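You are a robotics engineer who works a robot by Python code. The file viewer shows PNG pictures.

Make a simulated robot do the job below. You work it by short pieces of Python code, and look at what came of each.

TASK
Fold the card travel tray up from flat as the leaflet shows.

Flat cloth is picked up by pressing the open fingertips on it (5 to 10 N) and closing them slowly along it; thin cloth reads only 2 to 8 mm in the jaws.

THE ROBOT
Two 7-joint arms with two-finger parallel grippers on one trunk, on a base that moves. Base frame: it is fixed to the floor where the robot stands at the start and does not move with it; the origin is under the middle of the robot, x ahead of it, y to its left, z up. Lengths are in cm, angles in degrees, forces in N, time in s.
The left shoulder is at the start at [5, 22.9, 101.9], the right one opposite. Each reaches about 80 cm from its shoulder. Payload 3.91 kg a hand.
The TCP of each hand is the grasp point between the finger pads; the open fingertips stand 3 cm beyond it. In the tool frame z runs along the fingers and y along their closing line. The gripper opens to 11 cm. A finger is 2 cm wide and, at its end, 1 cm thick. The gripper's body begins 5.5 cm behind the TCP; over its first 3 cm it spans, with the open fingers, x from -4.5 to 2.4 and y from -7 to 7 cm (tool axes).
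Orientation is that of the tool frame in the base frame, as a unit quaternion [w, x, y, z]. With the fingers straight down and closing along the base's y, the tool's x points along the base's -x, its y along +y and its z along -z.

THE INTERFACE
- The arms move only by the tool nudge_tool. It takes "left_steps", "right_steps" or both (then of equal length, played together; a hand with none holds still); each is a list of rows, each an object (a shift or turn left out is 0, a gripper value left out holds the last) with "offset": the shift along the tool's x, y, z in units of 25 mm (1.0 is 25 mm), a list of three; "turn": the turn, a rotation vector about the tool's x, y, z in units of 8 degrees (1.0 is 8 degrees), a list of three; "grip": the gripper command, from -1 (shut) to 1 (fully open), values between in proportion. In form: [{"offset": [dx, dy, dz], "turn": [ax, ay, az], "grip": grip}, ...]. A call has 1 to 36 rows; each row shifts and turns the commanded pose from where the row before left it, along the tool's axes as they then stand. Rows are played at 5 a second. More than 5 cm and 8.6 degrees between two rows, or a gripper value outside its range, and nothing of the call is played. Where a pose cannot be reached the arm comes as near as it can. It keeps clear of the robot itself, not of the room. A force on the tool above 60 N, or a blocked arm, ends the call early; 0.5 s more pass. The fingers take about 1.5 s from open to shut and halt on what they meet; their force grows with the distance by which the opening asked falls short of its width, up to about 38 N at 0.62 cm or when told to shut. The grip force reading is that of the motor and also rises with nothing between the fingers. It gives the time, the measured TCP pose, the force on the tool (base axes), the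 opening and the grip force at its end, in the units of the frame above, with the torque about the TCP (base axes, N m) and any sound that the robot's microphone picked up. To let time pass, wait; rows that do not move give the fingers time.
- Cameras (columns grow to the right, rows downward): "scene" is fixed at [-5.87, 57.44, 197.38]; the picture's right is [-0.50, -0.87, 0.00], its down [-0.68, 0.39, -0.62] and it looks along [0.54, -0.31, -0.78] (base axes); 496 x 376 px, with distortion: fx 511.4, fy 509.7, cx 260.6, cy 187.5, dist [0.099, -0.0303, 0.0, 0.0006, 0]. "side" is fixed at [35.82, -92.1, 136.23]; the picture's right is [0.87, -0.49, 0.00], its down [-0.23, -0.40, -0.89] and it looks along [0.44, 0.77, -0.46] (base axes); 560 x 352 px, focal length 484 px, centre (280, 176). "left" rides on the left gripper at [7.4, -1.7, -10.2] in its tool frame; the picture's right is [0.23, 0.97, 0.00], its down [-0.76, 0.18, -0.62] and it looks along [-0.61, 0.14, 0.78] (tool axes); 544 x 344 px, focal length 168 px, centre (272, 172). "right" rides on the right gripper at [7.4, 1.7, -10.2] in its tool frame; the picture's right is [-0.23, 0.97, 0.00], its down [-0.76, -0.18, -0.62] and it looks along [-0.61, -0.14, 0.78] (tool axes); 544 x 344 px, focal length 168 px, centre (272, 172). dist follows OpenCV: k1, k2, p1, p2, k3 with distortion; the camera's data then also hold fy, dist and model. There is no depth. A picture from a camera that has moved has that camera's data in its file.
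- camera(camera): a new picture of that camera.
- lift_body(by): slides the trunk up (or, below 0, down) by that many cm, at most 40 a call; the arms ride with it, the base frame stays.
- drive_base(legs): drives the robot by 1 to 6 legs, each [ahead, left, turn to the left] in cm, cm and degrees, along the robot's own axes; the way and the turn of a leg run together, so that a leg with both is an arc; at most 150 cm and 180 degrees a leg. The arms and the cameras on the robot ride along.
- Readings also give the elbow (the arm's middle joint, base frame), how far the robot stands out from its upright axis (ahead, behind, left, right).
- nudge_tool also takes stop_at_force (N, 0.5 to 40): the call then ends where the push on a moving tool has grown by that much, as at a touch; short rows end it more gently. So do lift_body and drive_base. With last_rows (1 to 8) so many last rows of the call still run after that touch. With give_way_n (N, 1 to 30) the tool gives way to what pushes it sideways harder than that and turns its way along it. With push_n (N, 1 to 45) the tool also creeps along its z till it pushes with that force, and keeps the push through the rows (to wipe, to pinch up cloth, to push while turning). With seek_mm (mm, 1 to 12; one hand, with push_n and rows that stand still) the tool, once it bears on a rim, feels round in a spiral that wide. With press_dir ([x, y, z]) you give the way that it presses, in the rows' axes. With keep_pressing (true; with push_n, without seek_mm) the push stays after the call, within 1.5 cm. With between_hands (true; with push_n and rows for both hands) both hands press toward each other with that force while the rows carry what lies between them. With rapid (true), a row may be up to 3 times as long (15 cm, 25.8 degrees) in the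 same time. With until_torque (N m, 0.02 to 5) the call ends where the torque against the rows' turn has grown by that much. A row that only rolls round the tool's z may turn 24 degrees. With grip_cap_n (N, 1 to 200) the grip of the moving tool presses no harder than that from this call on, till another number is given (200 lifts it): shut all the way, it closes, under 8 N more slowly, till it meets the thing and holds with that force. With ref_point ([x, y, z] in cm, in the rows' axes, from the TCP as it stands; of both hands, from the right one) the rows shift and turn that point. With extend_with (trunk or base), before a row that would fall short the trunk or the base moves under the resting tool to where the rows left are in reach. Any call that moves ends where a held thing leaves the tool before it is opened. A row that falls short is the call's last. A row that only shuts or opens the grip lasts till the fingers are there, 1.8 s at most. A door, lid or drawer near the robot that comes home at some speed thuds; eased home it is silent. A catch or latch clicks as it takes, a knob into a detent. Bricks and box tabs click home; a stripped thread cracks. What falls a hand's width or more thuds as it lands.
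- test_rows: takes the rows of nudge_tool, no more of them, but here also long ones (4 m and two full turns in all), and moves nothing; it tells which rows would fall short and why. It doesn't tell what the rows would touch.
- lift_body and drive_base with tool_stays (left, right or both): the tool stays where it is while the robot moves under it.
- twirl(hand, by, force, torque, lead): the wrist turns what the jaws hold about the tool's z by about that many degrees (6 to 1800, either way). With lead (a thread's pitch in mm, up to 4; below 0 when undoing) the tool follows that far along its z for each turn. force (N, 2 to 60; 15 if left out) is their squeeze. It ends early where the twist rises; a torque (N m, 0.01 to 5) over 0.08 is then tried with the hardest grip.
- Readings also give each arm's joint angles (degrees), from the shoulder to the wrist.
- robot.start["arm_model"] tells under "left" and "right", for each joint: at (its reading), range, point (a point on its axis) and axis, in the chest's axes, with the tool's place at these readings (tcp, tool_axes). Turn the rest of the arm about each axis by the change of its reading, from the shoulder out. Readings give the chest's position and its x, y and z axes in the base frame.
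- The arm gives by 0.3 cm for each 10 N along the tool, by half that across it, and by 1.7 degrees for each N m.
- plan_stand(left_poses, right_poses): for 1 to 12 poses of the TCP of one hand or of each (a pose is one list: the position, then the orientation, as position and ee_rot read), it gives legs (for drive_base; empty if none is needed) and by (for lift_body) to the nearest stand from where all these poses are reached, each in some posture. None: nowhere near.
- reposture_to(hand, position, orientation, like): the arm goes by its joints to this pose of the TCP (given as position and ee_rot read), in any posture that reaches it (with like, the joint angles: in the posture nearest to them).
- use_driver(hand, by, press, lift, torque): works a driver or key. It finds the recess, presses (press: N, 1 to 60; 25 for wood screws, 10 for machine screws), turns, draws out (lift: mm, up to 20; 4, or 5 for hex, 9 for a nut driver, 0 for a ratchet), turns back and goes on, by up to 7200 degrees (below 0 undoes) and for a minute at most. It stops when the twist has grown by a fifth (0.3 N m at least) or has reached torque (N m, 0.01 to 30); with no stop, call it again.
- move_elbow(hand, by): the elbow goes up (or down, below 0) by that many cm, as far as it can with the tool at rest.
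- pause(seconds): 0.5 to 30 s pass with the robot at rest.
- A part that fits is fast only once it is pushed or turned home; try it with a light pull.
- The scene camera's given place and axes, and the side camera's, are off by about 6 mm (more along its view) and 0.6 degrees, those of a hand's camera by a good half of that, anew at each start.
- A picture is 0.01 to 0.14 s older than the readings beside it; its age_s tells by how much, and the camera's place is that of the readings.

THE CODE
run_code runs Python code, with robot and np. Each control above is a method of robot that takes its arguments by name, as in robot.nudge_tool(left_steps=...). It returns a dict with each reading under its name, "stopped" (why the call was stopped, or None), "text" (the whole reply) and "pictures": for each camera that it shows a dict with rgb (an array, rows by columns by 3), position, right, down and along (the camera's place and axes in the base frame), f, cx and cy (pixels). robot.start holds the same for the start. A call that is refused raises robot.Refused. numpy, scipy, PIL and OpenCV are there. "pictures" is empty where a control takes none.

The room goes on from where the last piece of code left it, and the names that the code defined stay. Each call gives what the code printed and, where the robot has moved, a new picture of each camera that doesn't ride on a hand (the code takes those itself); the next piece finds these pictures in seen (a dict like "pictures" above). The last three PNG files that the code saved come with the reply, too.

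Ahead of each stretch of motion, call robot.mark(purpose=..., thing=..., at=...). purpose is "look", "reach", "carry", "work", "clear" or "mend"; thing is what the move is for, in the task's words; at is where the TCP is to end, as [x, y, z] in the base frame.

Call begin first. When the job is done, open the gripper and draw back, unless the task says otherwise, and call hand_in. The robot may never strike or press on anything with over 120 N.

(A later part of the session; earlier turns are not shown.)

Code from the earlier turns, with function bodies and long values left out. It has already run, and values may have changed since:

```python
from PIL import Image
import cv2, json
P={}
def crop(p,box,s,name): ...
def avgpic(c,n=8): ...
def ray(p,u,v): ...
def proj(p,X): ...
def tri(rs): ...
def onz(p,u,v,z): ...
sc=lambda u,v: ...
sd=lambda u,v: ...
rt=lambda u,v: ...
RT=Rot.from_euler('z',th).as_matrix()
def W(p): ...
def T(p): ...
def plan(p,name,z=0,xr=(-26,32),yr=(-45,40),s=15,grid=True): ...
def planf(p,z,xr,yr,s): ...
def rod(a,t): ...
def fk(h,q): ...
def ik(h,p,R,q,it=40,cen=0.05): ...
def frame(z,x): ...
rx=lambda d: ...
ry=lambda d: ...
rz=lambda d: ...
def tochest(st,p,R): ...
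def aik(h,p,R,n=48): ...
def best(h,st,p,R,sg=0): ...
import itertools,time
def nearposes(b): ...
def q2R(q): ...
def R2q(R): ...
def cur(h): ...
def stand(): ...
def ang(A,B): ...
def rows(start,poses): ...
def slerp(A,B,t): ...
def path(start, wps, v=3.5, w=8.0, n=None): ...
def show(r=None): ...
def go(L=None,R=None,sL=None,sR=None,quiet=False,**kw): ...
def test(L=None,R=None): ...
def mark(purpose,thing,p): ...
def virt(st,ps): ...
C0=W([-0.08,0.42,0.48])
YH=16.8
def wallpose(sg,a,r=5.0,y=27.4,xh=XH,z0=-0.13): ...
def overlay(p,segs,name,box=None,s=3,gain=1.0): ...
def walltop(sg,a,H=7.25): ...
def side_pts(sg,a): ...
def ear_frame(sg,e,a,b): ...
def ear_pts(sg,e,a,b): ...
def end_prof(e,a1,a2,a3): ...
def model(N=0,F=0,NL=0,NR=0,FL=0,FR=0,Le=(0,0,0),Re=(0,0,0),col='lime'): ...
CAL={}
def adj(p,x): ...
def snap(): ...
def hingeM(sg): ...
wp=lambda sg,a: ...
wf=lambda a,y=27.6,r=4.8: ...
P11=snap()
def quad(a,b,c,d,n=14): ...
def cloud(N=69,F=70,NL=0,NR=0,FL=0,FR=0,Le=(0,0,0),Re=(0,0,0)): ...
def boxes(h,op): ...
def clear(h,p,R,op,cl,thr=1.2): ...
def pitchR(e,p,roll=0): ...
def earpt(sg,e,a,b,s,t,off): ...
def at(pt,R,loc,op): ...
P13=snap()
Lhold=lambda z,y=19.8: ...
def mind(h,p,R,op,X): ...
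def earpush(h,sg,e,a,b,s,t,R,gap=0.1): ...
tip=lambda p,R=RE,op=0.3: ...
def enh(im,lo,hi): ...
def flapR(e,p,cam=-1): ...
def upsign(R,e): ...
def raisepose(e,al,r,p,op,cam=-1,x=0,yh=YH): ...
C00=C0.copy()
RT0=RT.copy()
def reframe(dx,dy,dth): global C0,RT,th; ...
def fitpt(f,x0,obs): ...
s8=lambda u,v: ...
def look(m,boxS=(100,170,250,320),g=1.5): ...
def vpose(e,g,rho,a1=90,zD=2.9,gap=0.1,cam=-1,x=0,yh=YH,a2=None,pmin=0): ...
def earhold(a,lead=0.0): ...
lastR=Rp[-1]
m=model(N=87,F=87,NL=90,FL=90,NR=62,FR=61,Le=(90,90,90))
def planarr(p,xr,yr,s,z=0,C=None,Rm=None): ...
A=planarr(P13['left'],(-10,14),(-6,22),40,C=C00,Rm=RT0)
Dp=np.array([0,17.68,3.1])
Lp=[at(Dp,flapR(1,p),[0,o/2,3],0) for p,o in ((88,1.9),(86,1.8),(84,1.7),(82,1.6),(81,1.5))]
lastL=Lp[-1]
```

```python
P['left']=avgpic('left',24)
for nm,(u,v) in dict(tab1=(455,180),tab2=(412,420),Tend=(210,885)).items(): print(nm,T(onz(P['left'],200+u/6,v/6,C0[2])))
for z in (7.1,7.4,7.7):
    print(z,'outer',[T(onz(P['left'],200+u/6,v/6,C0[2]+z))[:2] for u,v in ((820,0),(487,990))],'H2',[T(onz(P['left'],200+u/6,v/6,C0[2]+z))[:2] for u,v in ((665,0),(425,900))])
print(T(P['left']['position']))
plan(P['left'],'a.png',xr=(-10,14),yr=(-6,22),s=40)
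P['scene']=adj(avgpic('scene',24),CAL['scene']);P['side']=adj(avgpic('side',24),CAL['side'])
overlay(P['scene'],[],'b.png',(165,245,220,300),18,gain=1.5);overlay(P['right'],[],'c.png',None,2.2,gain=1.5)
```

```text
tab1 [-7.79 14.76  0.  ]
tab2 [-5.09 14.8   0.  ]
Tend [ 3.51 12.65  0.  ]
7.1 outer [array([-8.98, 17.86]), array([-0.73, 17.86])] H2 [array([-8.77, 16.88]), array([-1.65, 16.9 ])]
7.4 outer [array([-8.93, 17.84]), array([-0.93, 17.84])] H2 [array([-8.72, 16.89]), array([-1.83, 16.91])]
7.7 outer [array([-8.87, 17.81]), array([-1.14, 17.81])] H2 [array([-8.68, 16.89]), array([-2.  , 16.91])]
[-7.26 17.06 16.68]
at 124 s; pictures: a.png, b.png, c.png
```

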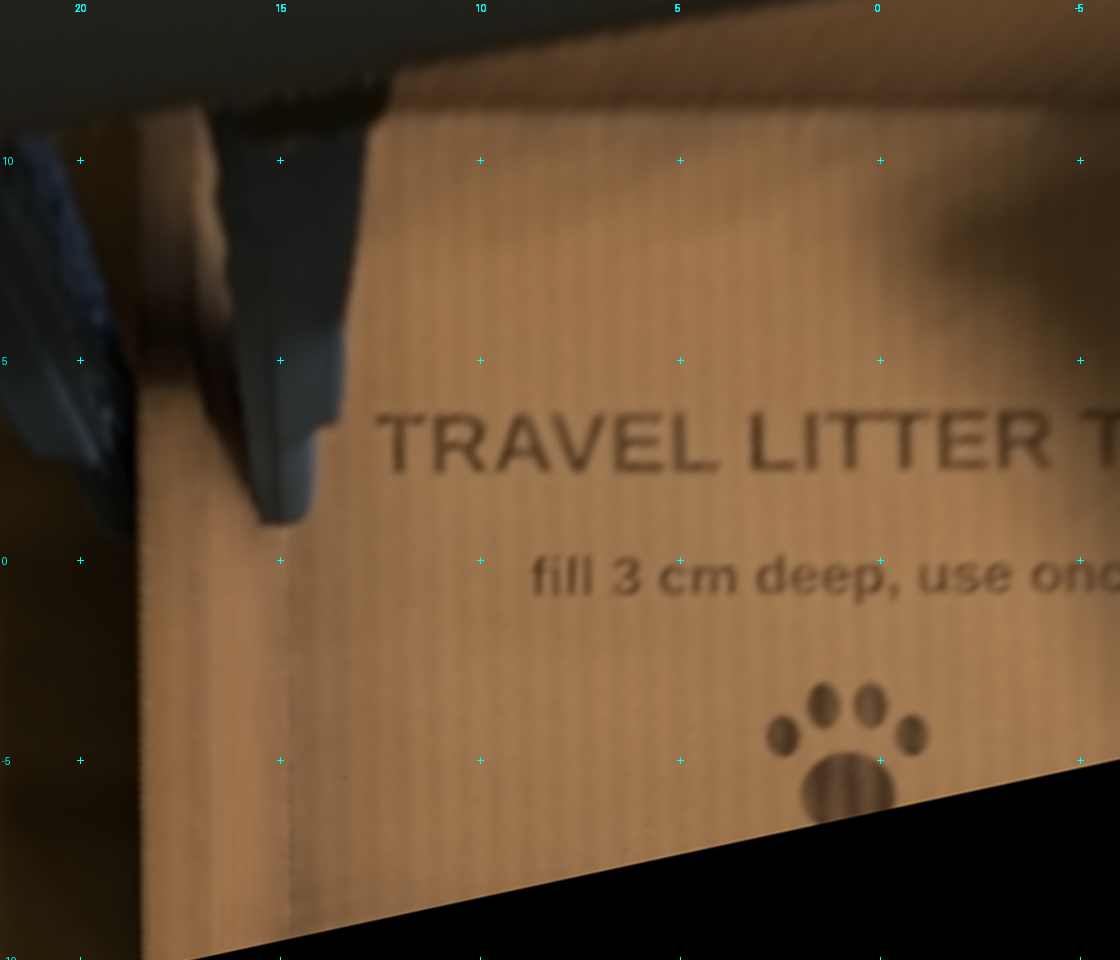

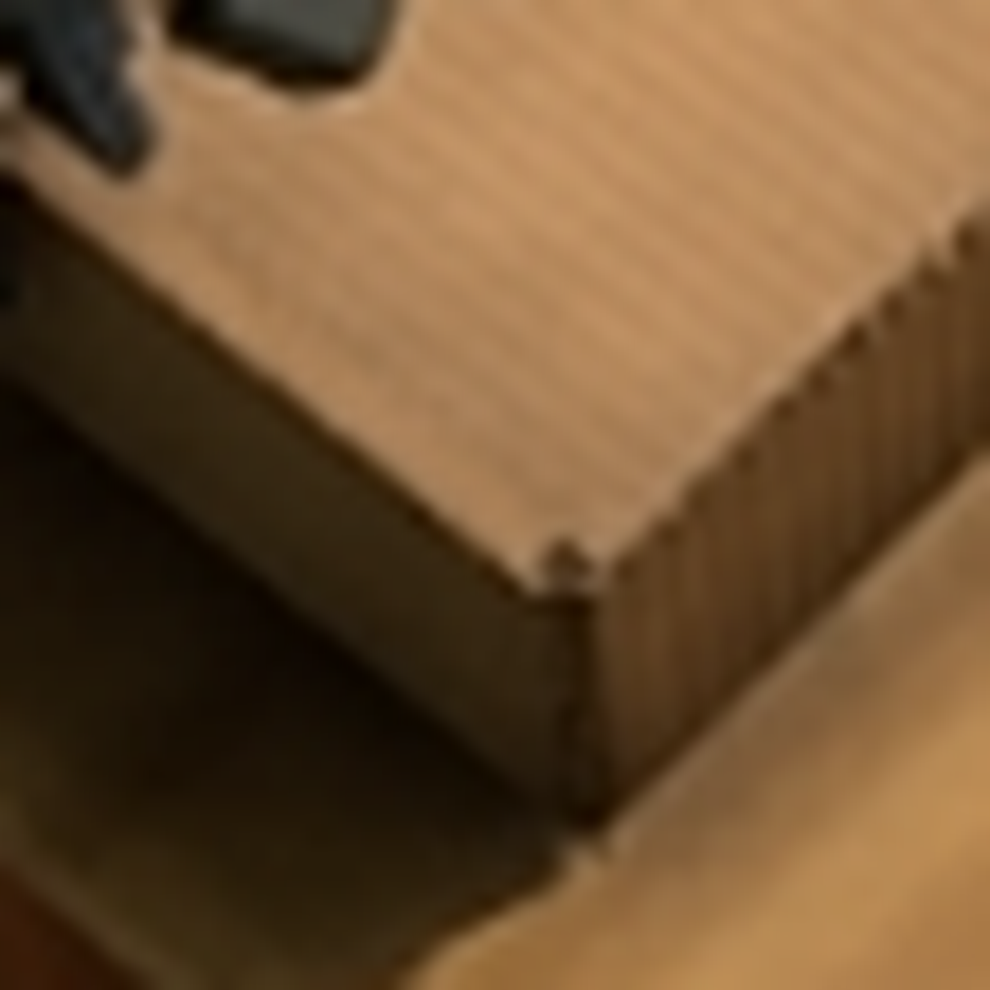

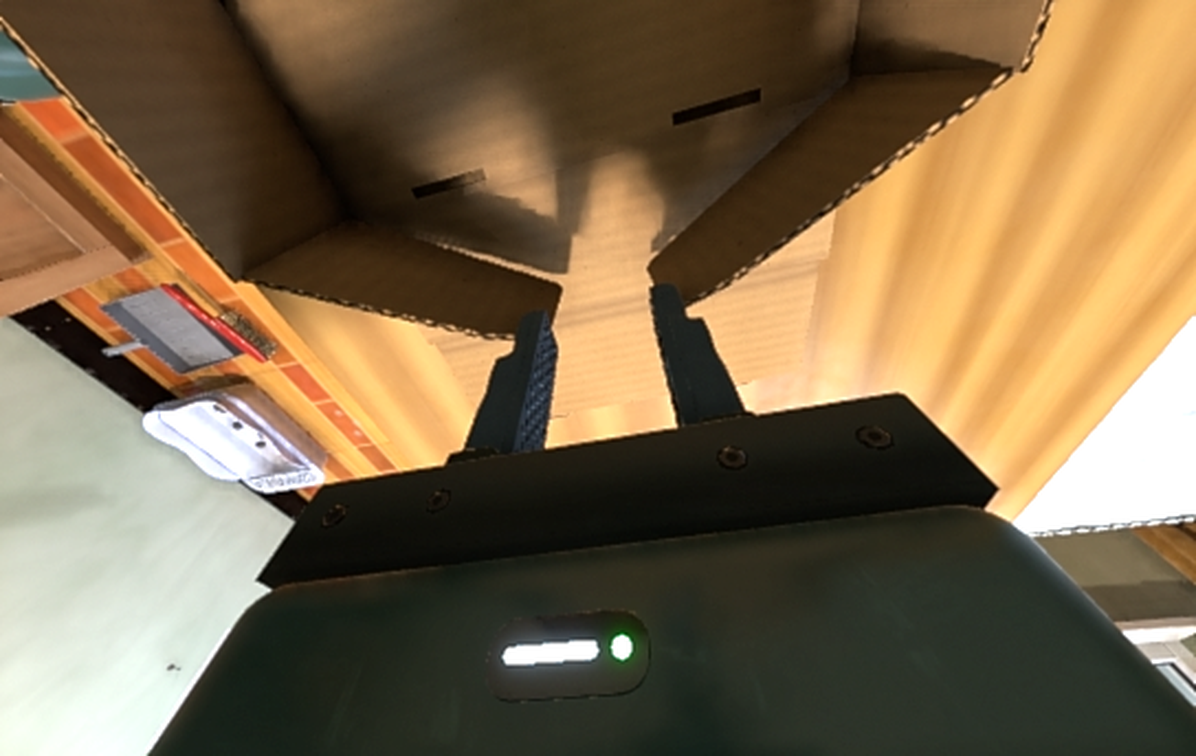

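```python
go(L=[lastL]*4,sL=lastL,grip_cap_n=200)
look(m);enh(Image.fromarray(P['left']['rgb']).crop((200,0,380,210)).resize((1080,1260),Image.LANCZOS),30,170).save('a.png')
```

```text
t 124.4 stopped: None stand [-46.36  16.55 -18.    25.4 ]
left p [-0.02 17.54  6.36] z [ 0.   -0.15 -0.99] x [-1. -0. -0.] F [ 0.38 -1.94  5.6 ] M [-0.06  0.01  0.  ] open 1.85 37.9 
   q [68.5, 42.1, -63.7, 109.1, 79.8, -97.3, 80.2] elbow [-6.94 48.41 17.45]
right p [ -0.04 -20.66   9.09] z [-0. -0. -1.] x [ 0.  1. -0.] F [-0.67 -0.08 -0.5 ] M [0.   0.01 0.03] open 3.95 0.0 
   q [101.9, 33.7, -105.1, 74.8, -78.3, 84.8, -68.3] elbow [-28.26 -29.64  30.53]
  > left_mean force: [0.46, -0.97, 4.58]
  > right_mean force: [0.05, 0.2, 0.5]
  > left joints allow a turn about the tool's z of: [250.0, -90.0]
  > stops so far: 1
at 124 s; pictures: scene, side, b.png, c.png, a.png
```

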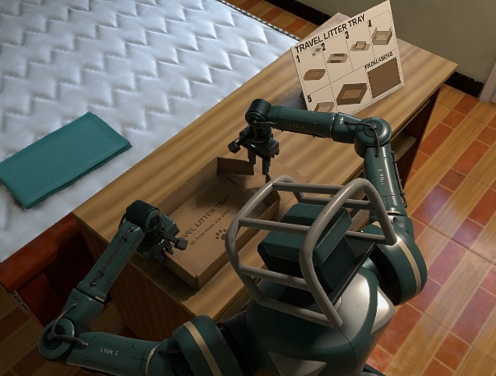

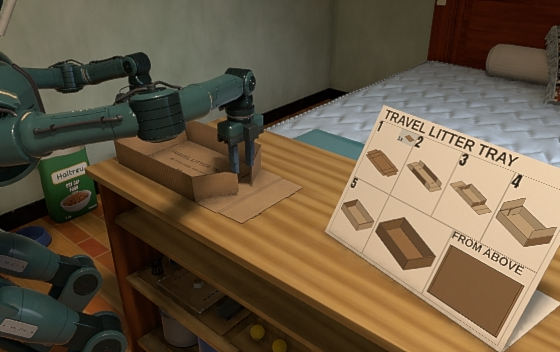

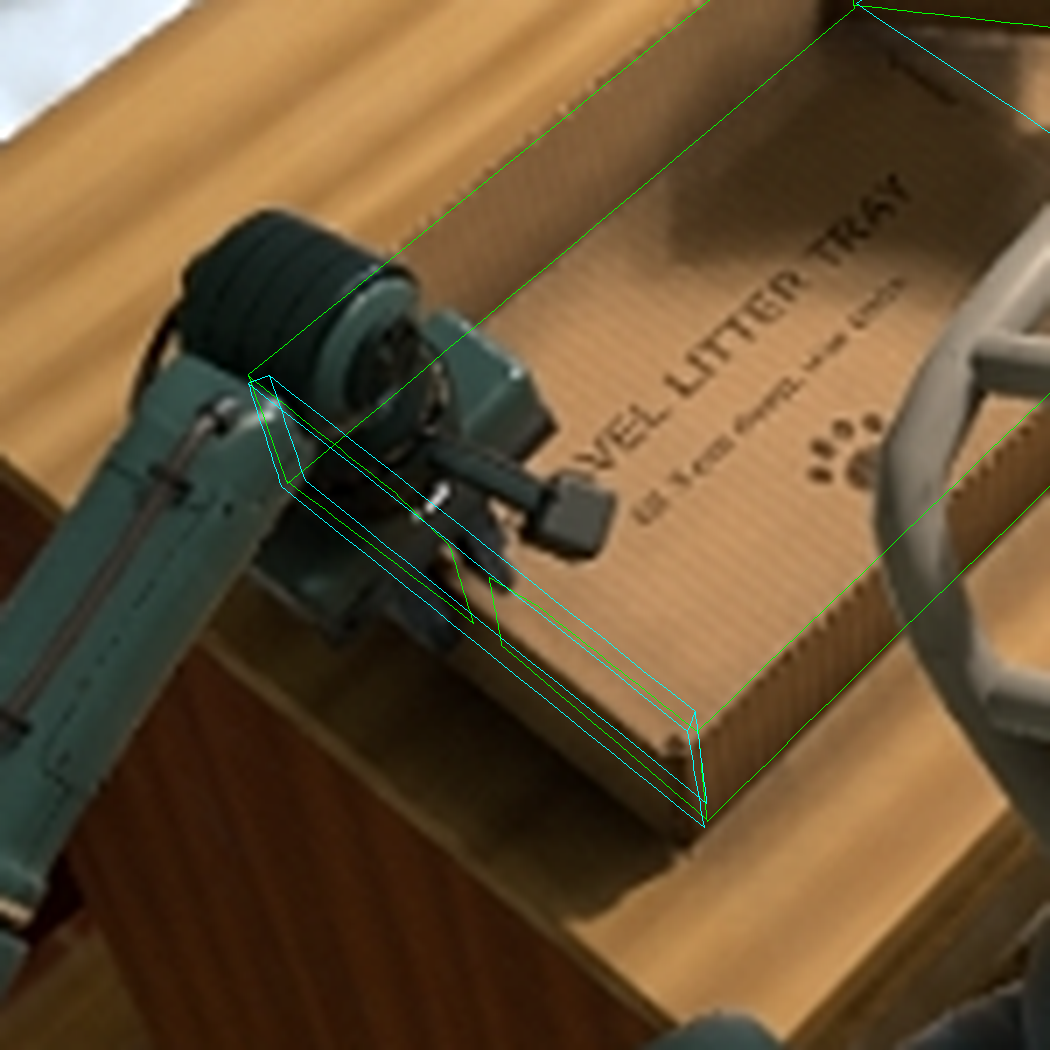

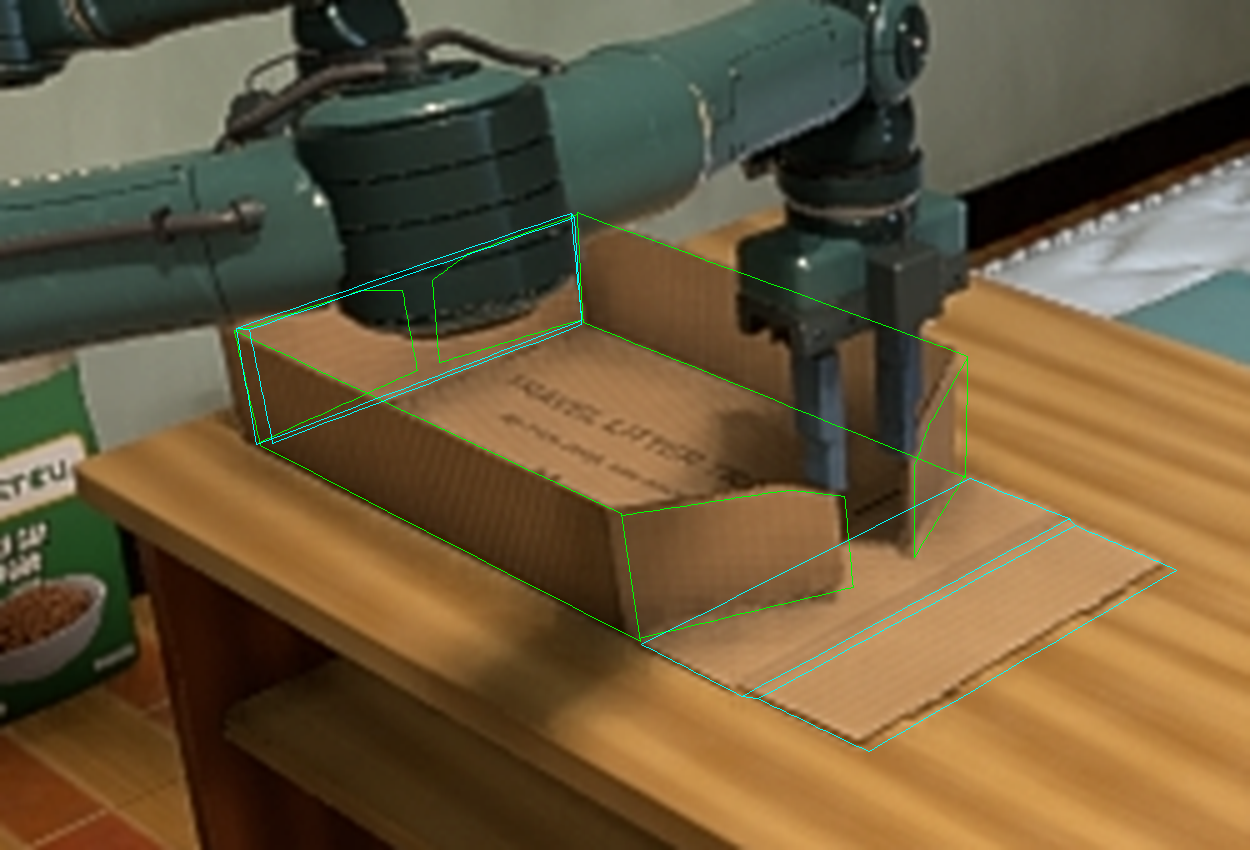

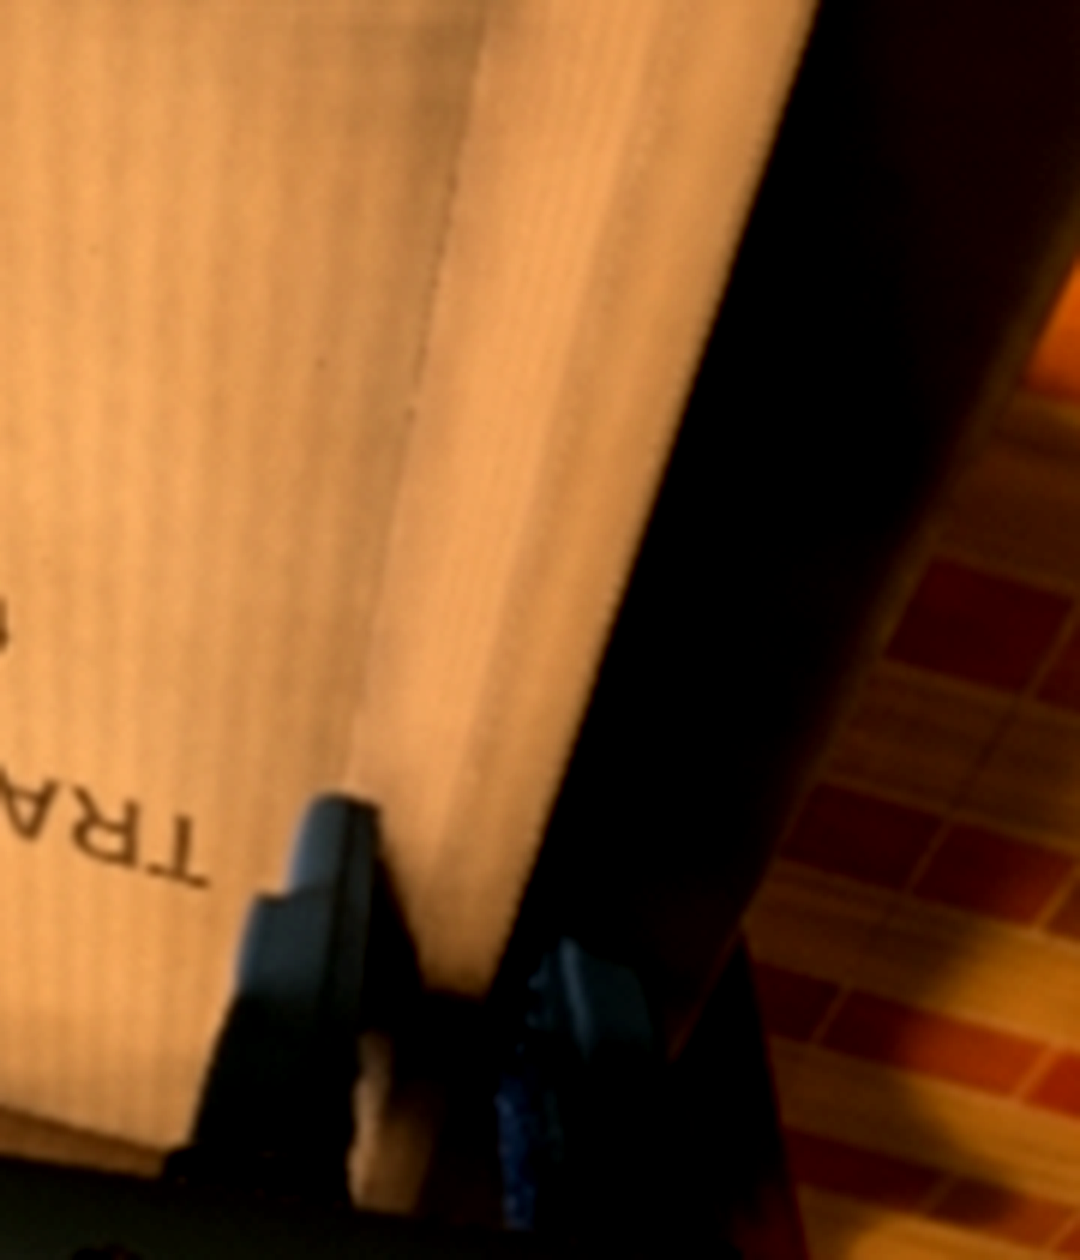

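```python
cw=(W(lastL[0]),RT@lastL[1]);cwR=(W(lastR[0]),RT@lastR[1])
reframe(-0.25,0.98,0.3)
lastL=(T(cw[0]),RT.T@cw[1]);lastR=(T(cwR[0]),RT.T@cwR[1])
def pinch(e,z,p,o,gap=0.0,cmd=None,cam=-1,x=0.0):
    R=flapR(e,p,cam);return at([x,e*(YH+0.14+gap),z],R,[0,-upsign(R,e)*o/2,3],o if cmd is None else cmd)
Lp=[pinch(1,3.2,83,3.0,0.0),pinch(1,2.6,86,3.9,0.1),pinch(1,1.8,89,4.1,0.15),pinch(1,1.1,90,4.1,0.15),pinch(1,0.75,90,4.1,0.15)]
mark('work','left inner wall: press the tabs into their slots',pinch(1,0.7,88,1.05)[0])
go(L=Lp,sL=lastL);lastL=Lp[-1]
snap();enh(Image.fromarray(P['left']['rgb']).crop((160,0,380,210)).resize((1100,1050),Image.LANCZOS),30,170).save('d.png')
Lp=[pinch(1,0.75,p,o) for p,o in ((90,3.5),(89,3.0),(88,2.6),(86.5,2.2),(85.5,1.8))]
go(L=Lp+[Lp[-1]],sL=lastL);lastL=Lp[-1]
snap();overlay(P['side'],m,'c.png',(70,75,320,245),5,gain=1.2);enh(Image.fromarray(P['left']['rgb']).crop((160,0,380,210)).resize((1100,1050),Image.LANCZOS),30,170).save('a.png')
```

```text
t 125.7 stopped: None stand [-46.04  15.8  -18.3   25.39]
left p [ 0.14 15.13  3.84] z [ 0.  0. -1.] x [-1. -0. -0.] F [-0.85 -0.01  1.7 ] M [-0.08  0.03  0.03] open 4.14 0.3 
   q [69.6, 35.5, -69.1, 104.6, 75.9, -102.3, 82.8] elbow [-5.95 44.53 17.18]
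right p [  0.11 -21.63   9.1 ] z [-0. -0. -1.] x [ 0.01  1.   -0.  ] F [0.52 0.56 1.  ] M [ 0.01 -0.    0.05] open 3.95 0.3 
   q [101.9, 33.7, -105.1, 74.8, -78.2, 84.8, -68.3] elbow [-28.17 -30.48  30.53]
  > left joints allow a turn about the tool's z of: [250.0, -90.0]
  > stops so far: 1
t 127.1 stopped: None stand [-46.03  15.81 -18.3   25.4 ]
left p [ 0.14 16.45  3.91] z [-0.   -0.08 -1.  ] x [-1. -0.  0.] F [-0.49 -0.46  1.6 ] M [0.11 0.   0.02] open 1.9 12.0 
   q [67.4, 40.2, -66.6, 108.0, 76.7, -98.4, 81.0] elbow [-6.27 46.57 16.86]
right p [  0.18 -21.63   9.1 ] z [-0. -0. -1.] x [ 0.01  1.   -0.  ] F [0.51 0.24 0.7 ] M [0.   0.   0.02] open 3.95 0.0 
   q [101.9, 33.7, -105.0, 74.8, -78.2, 84.8, -68.3] elbow [-28.17 -30.48  30.53]
  > left joints allow a turn about the tool's z of: [250.0, -90.0]
  > stops so far: 1
at 127 s; pictures: scene, side, d.png, c.png, a.png
```

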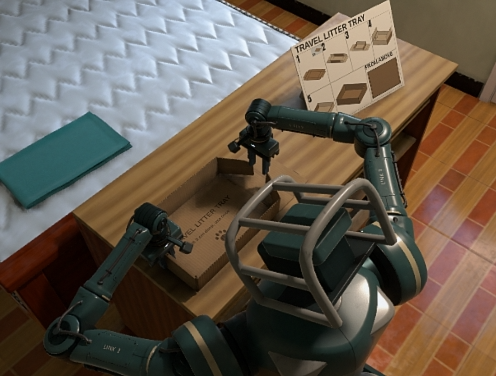

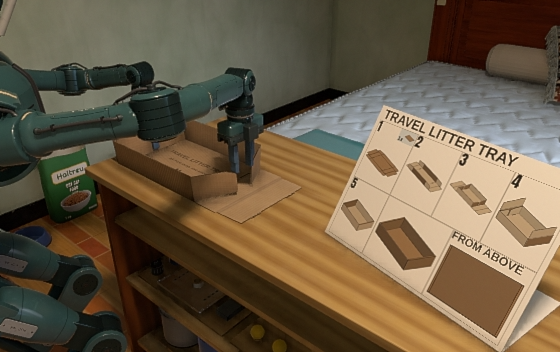

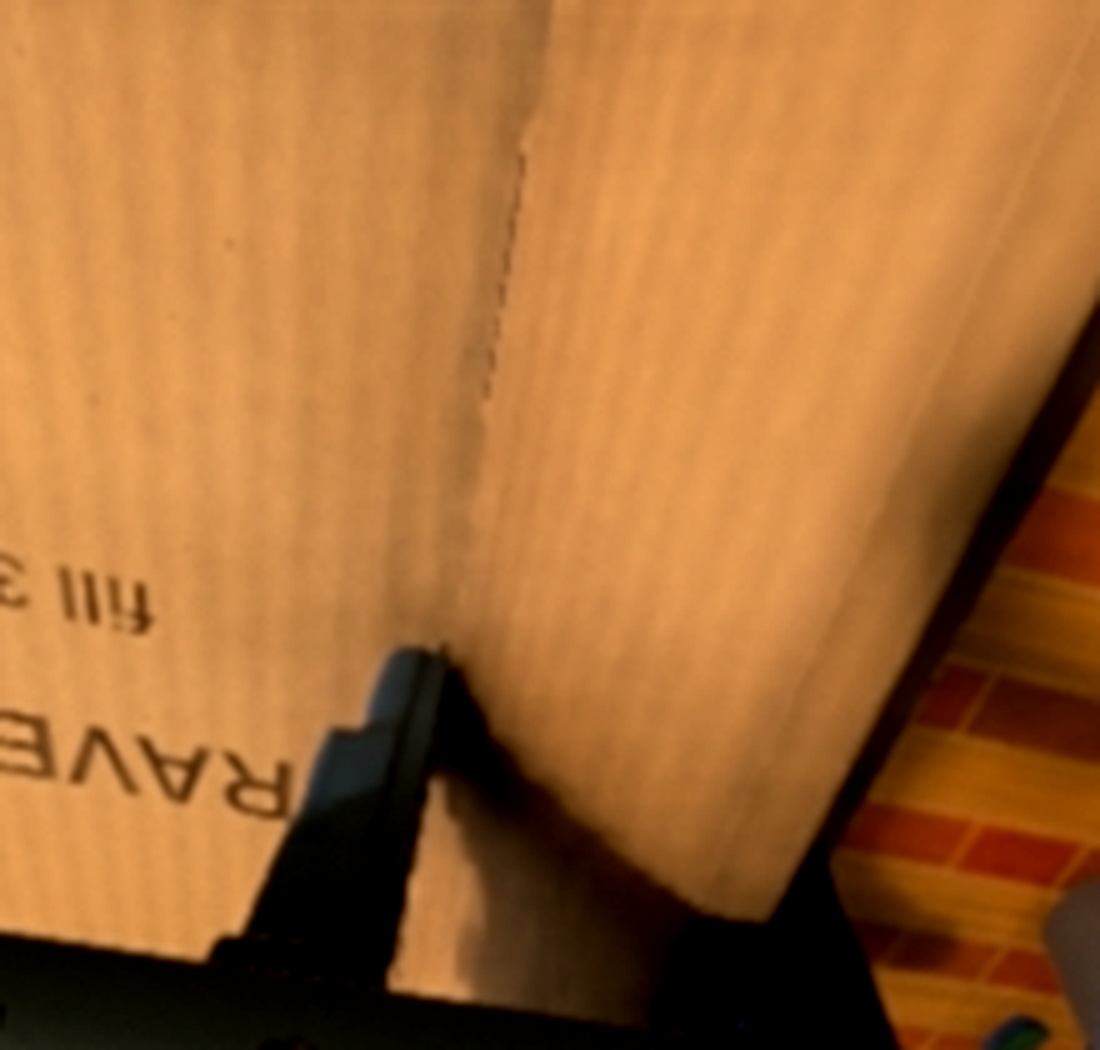

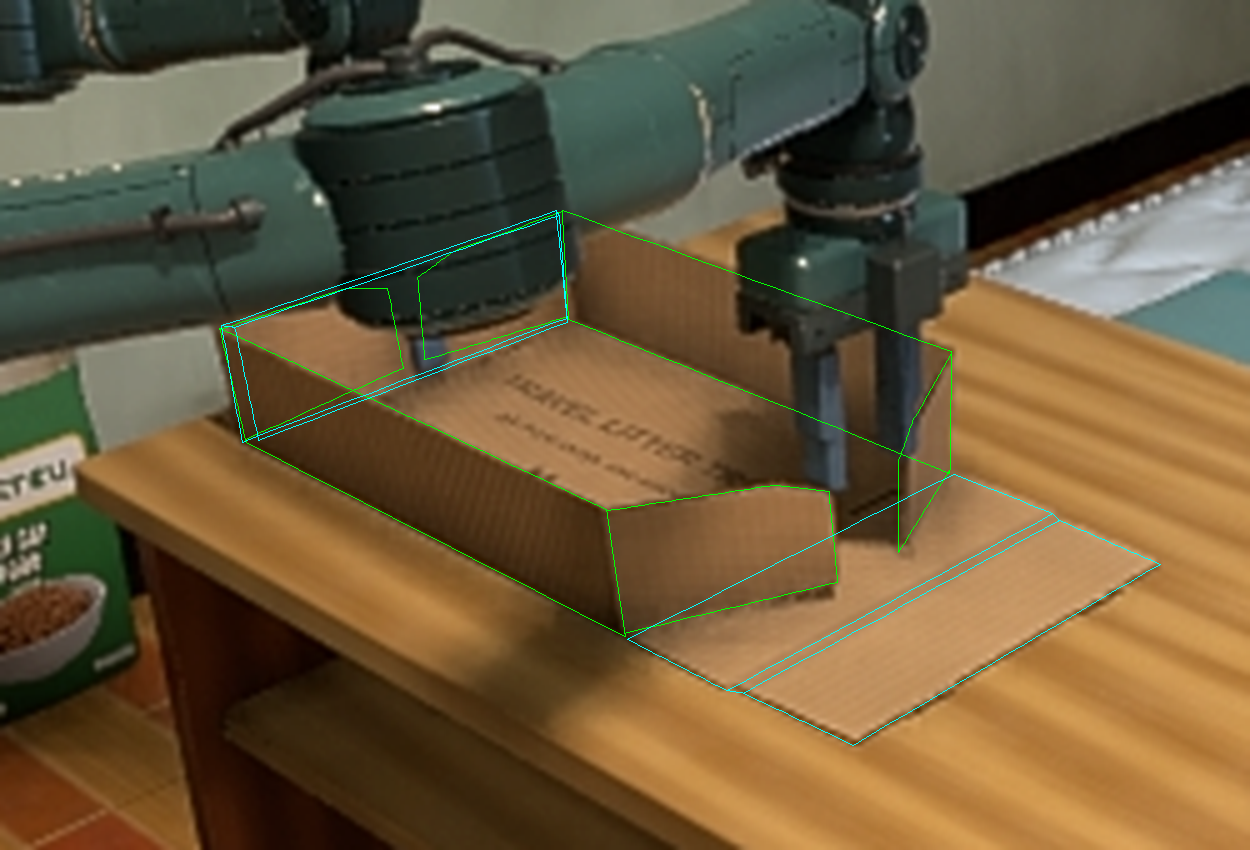

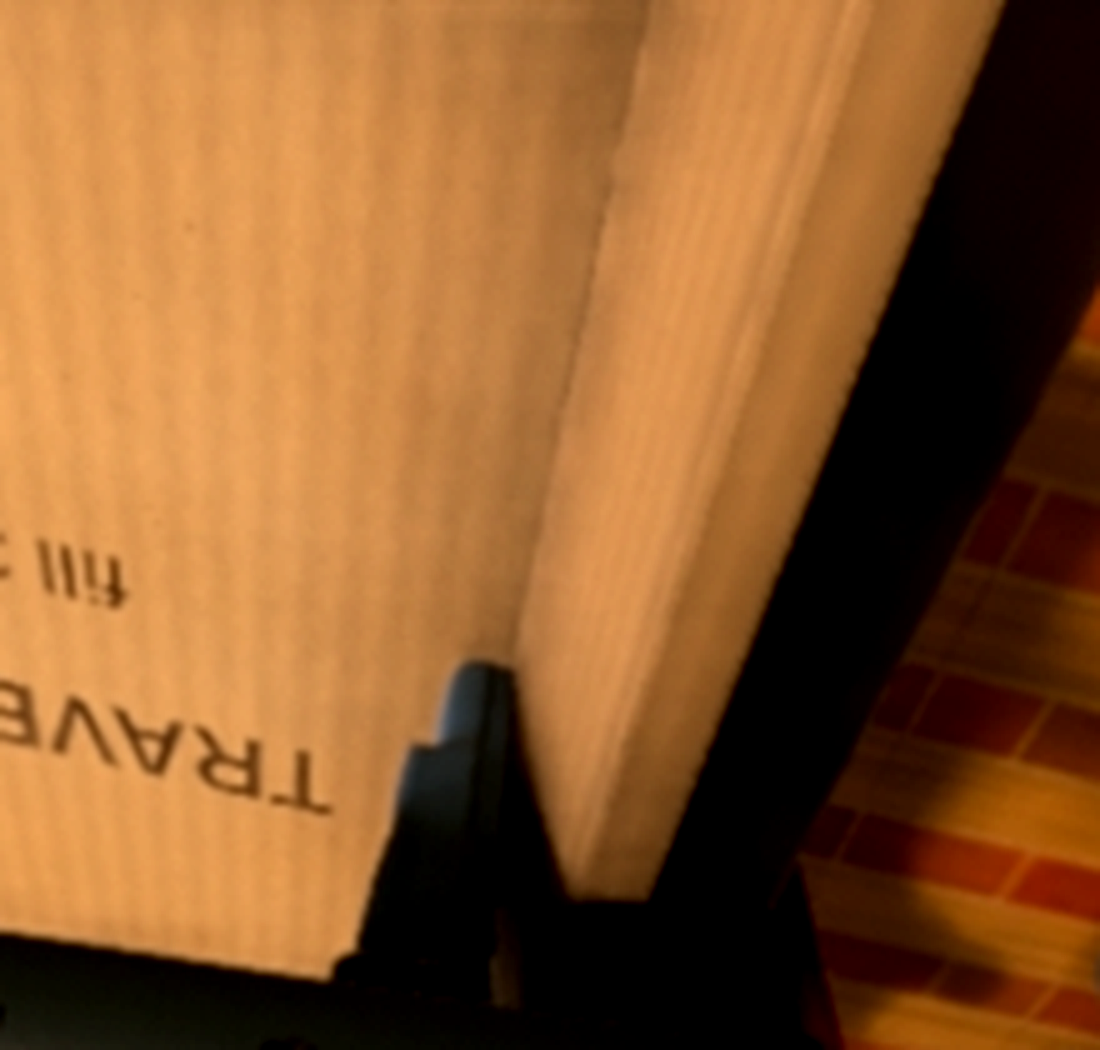

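```python
Lp=[pinch(1,0.75,86,1.5,cmd=1.4),pinch(1,0.75,87.5,1.2,cmd=1.0),pinch(1,0.72,89,1.05,cmd=0),pinch(1,0.68,90,1.03,cmd=0)]
go(L=Lp+[Lp[-1]]*2,sL=lastL);lastL=Lp[-1]
snap();overlay(P['side'],m,'c.png',(70,75,320,245),5,gain=1.2);enh(Image.fromarray(P['left']['rgb']).crop((160,0,380,210)).resize((1100,1050),Image.LANCZOS),30,170).save('a.png')
```

```text
t 128.3 stopped: None stand [-46.03  15.81 -18.3   25.4 ]
left p [ 0.13 16.58  3.95] z [ 0.  0. -1.] x [-1. -0. -0.] F [-0.43  1.75  4.6 ] M [-0.02  0.12 -0.02] open 0.88 32.0 
   q [69.0, 37.9, -68.4, 106.3, 76.2, -102.5, 82.0] elbow [-5.93 45.3  16.83]
right p [  0.17 -21.65   9.09] z [-0. -0. -1.] x [ 0.01  1.   -0.  ] F [ 0.21 -0.29  2.3 ] M [-0.02 -0.03 -0.03] open 3.93 0.0 
   q [101.9, 33.7, -105.1, 74.8, -78.3, 84.8, -68.3] elbow [-28.17 -30.48  30.53]
  > left_mean force: [-0.23, 1.8, 3.69]
  > right_mean force: [0.09, -0.64, 1.82]
  > left joints allow a turn about the tool's z of: [250.0, -90.0]
  > stops so far: 1
at 128 s; pictures: scene, side, c.png, a.png
```

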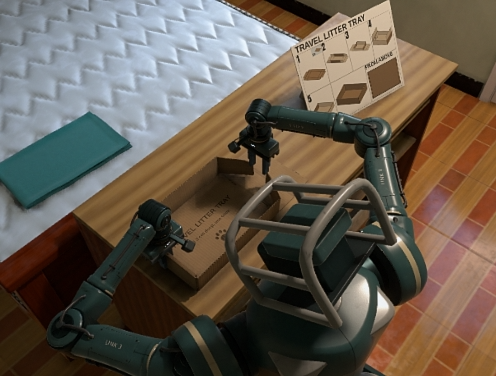

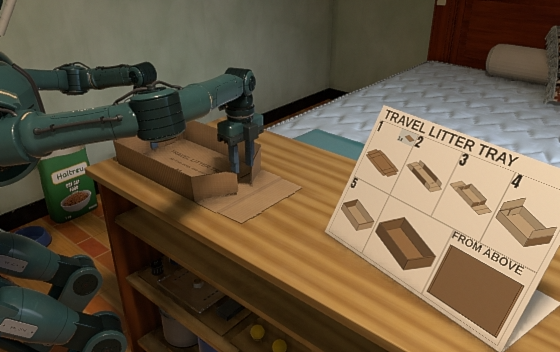

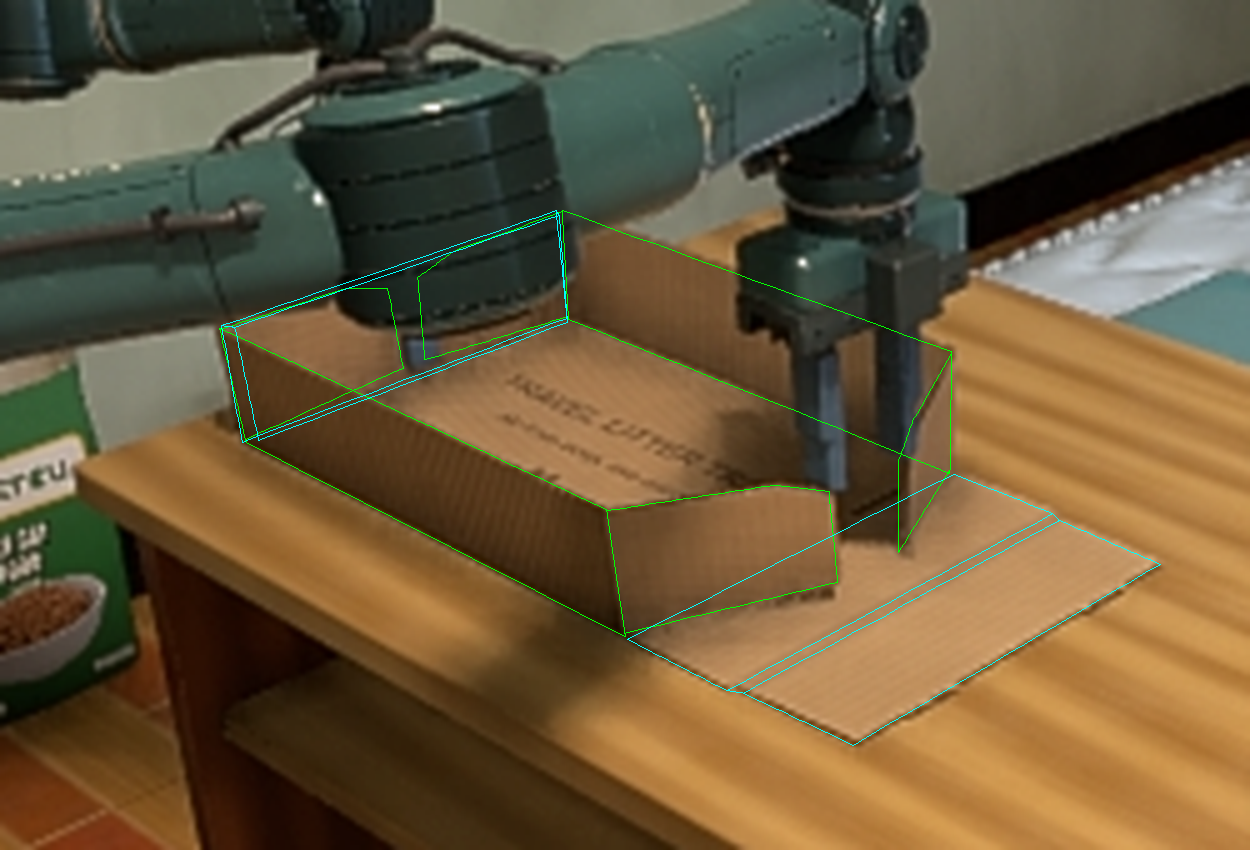

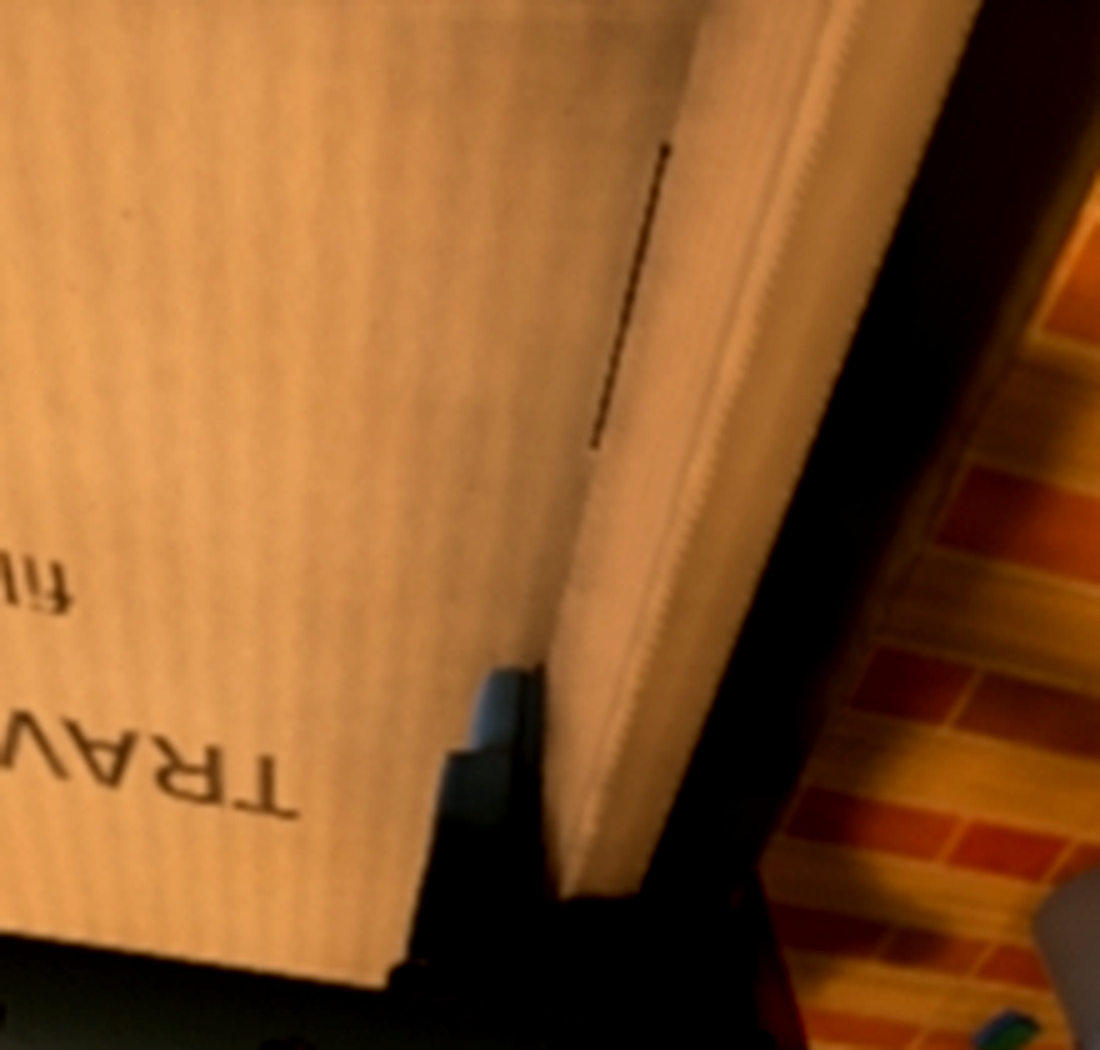

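```python
def boxsegs(p,R,lo,hi,col):
    cs=np.array(list(itertools.product(*zip(lo,hi))));out=[]
    for i in range(8):
        for j in range(i):
            if (cs[i]!=cs[j]).sum()==1: out.append(([p+R@cs[i],p+R@cs[j]],col))
    return out
p,R=cur('right')
P['side']=adj(avgpic('side',16),CAL['side'])
sg_=boxsegs(p,R,(-2.4,-5,-8.5),(2.4,5,-5.5),'lime')+boxsegs(p,R,(-4.5,-1.8,-10),(-2.4,1.8,-6.5),'red')+boxsegs(p,R,(-1,1.97,0),(1,2.97,3),'yellow')
overlay(P['side'],sg_,'a.png',(205,100,280,180),14,gain=2.0);overlay(P['side'],[],'b.png',(205,100,280,180),14,gain=2.0)
overlay(P11['left'],[],'c.png',(270,30,400,160),8,gain=2.5)
def tiltpose(e,t,z=0.5,op=1.1,x=0.0,y=16.45,cam=-1):
    R=ry(-cam*t)@flapR(e,90,cam);return at([x,e*y,z],R,[-0.9*np.sign(t),0,3],op)
for t in (15,22,30): print(t,end=' ');test(L=[tiltpose(1,t,x=-2)])
```

```text
15 every row is in reach
22 every row is in reach
30 every row is in reach
at 128 s; pictures: scene, side, a.png, b.png, c.png
```

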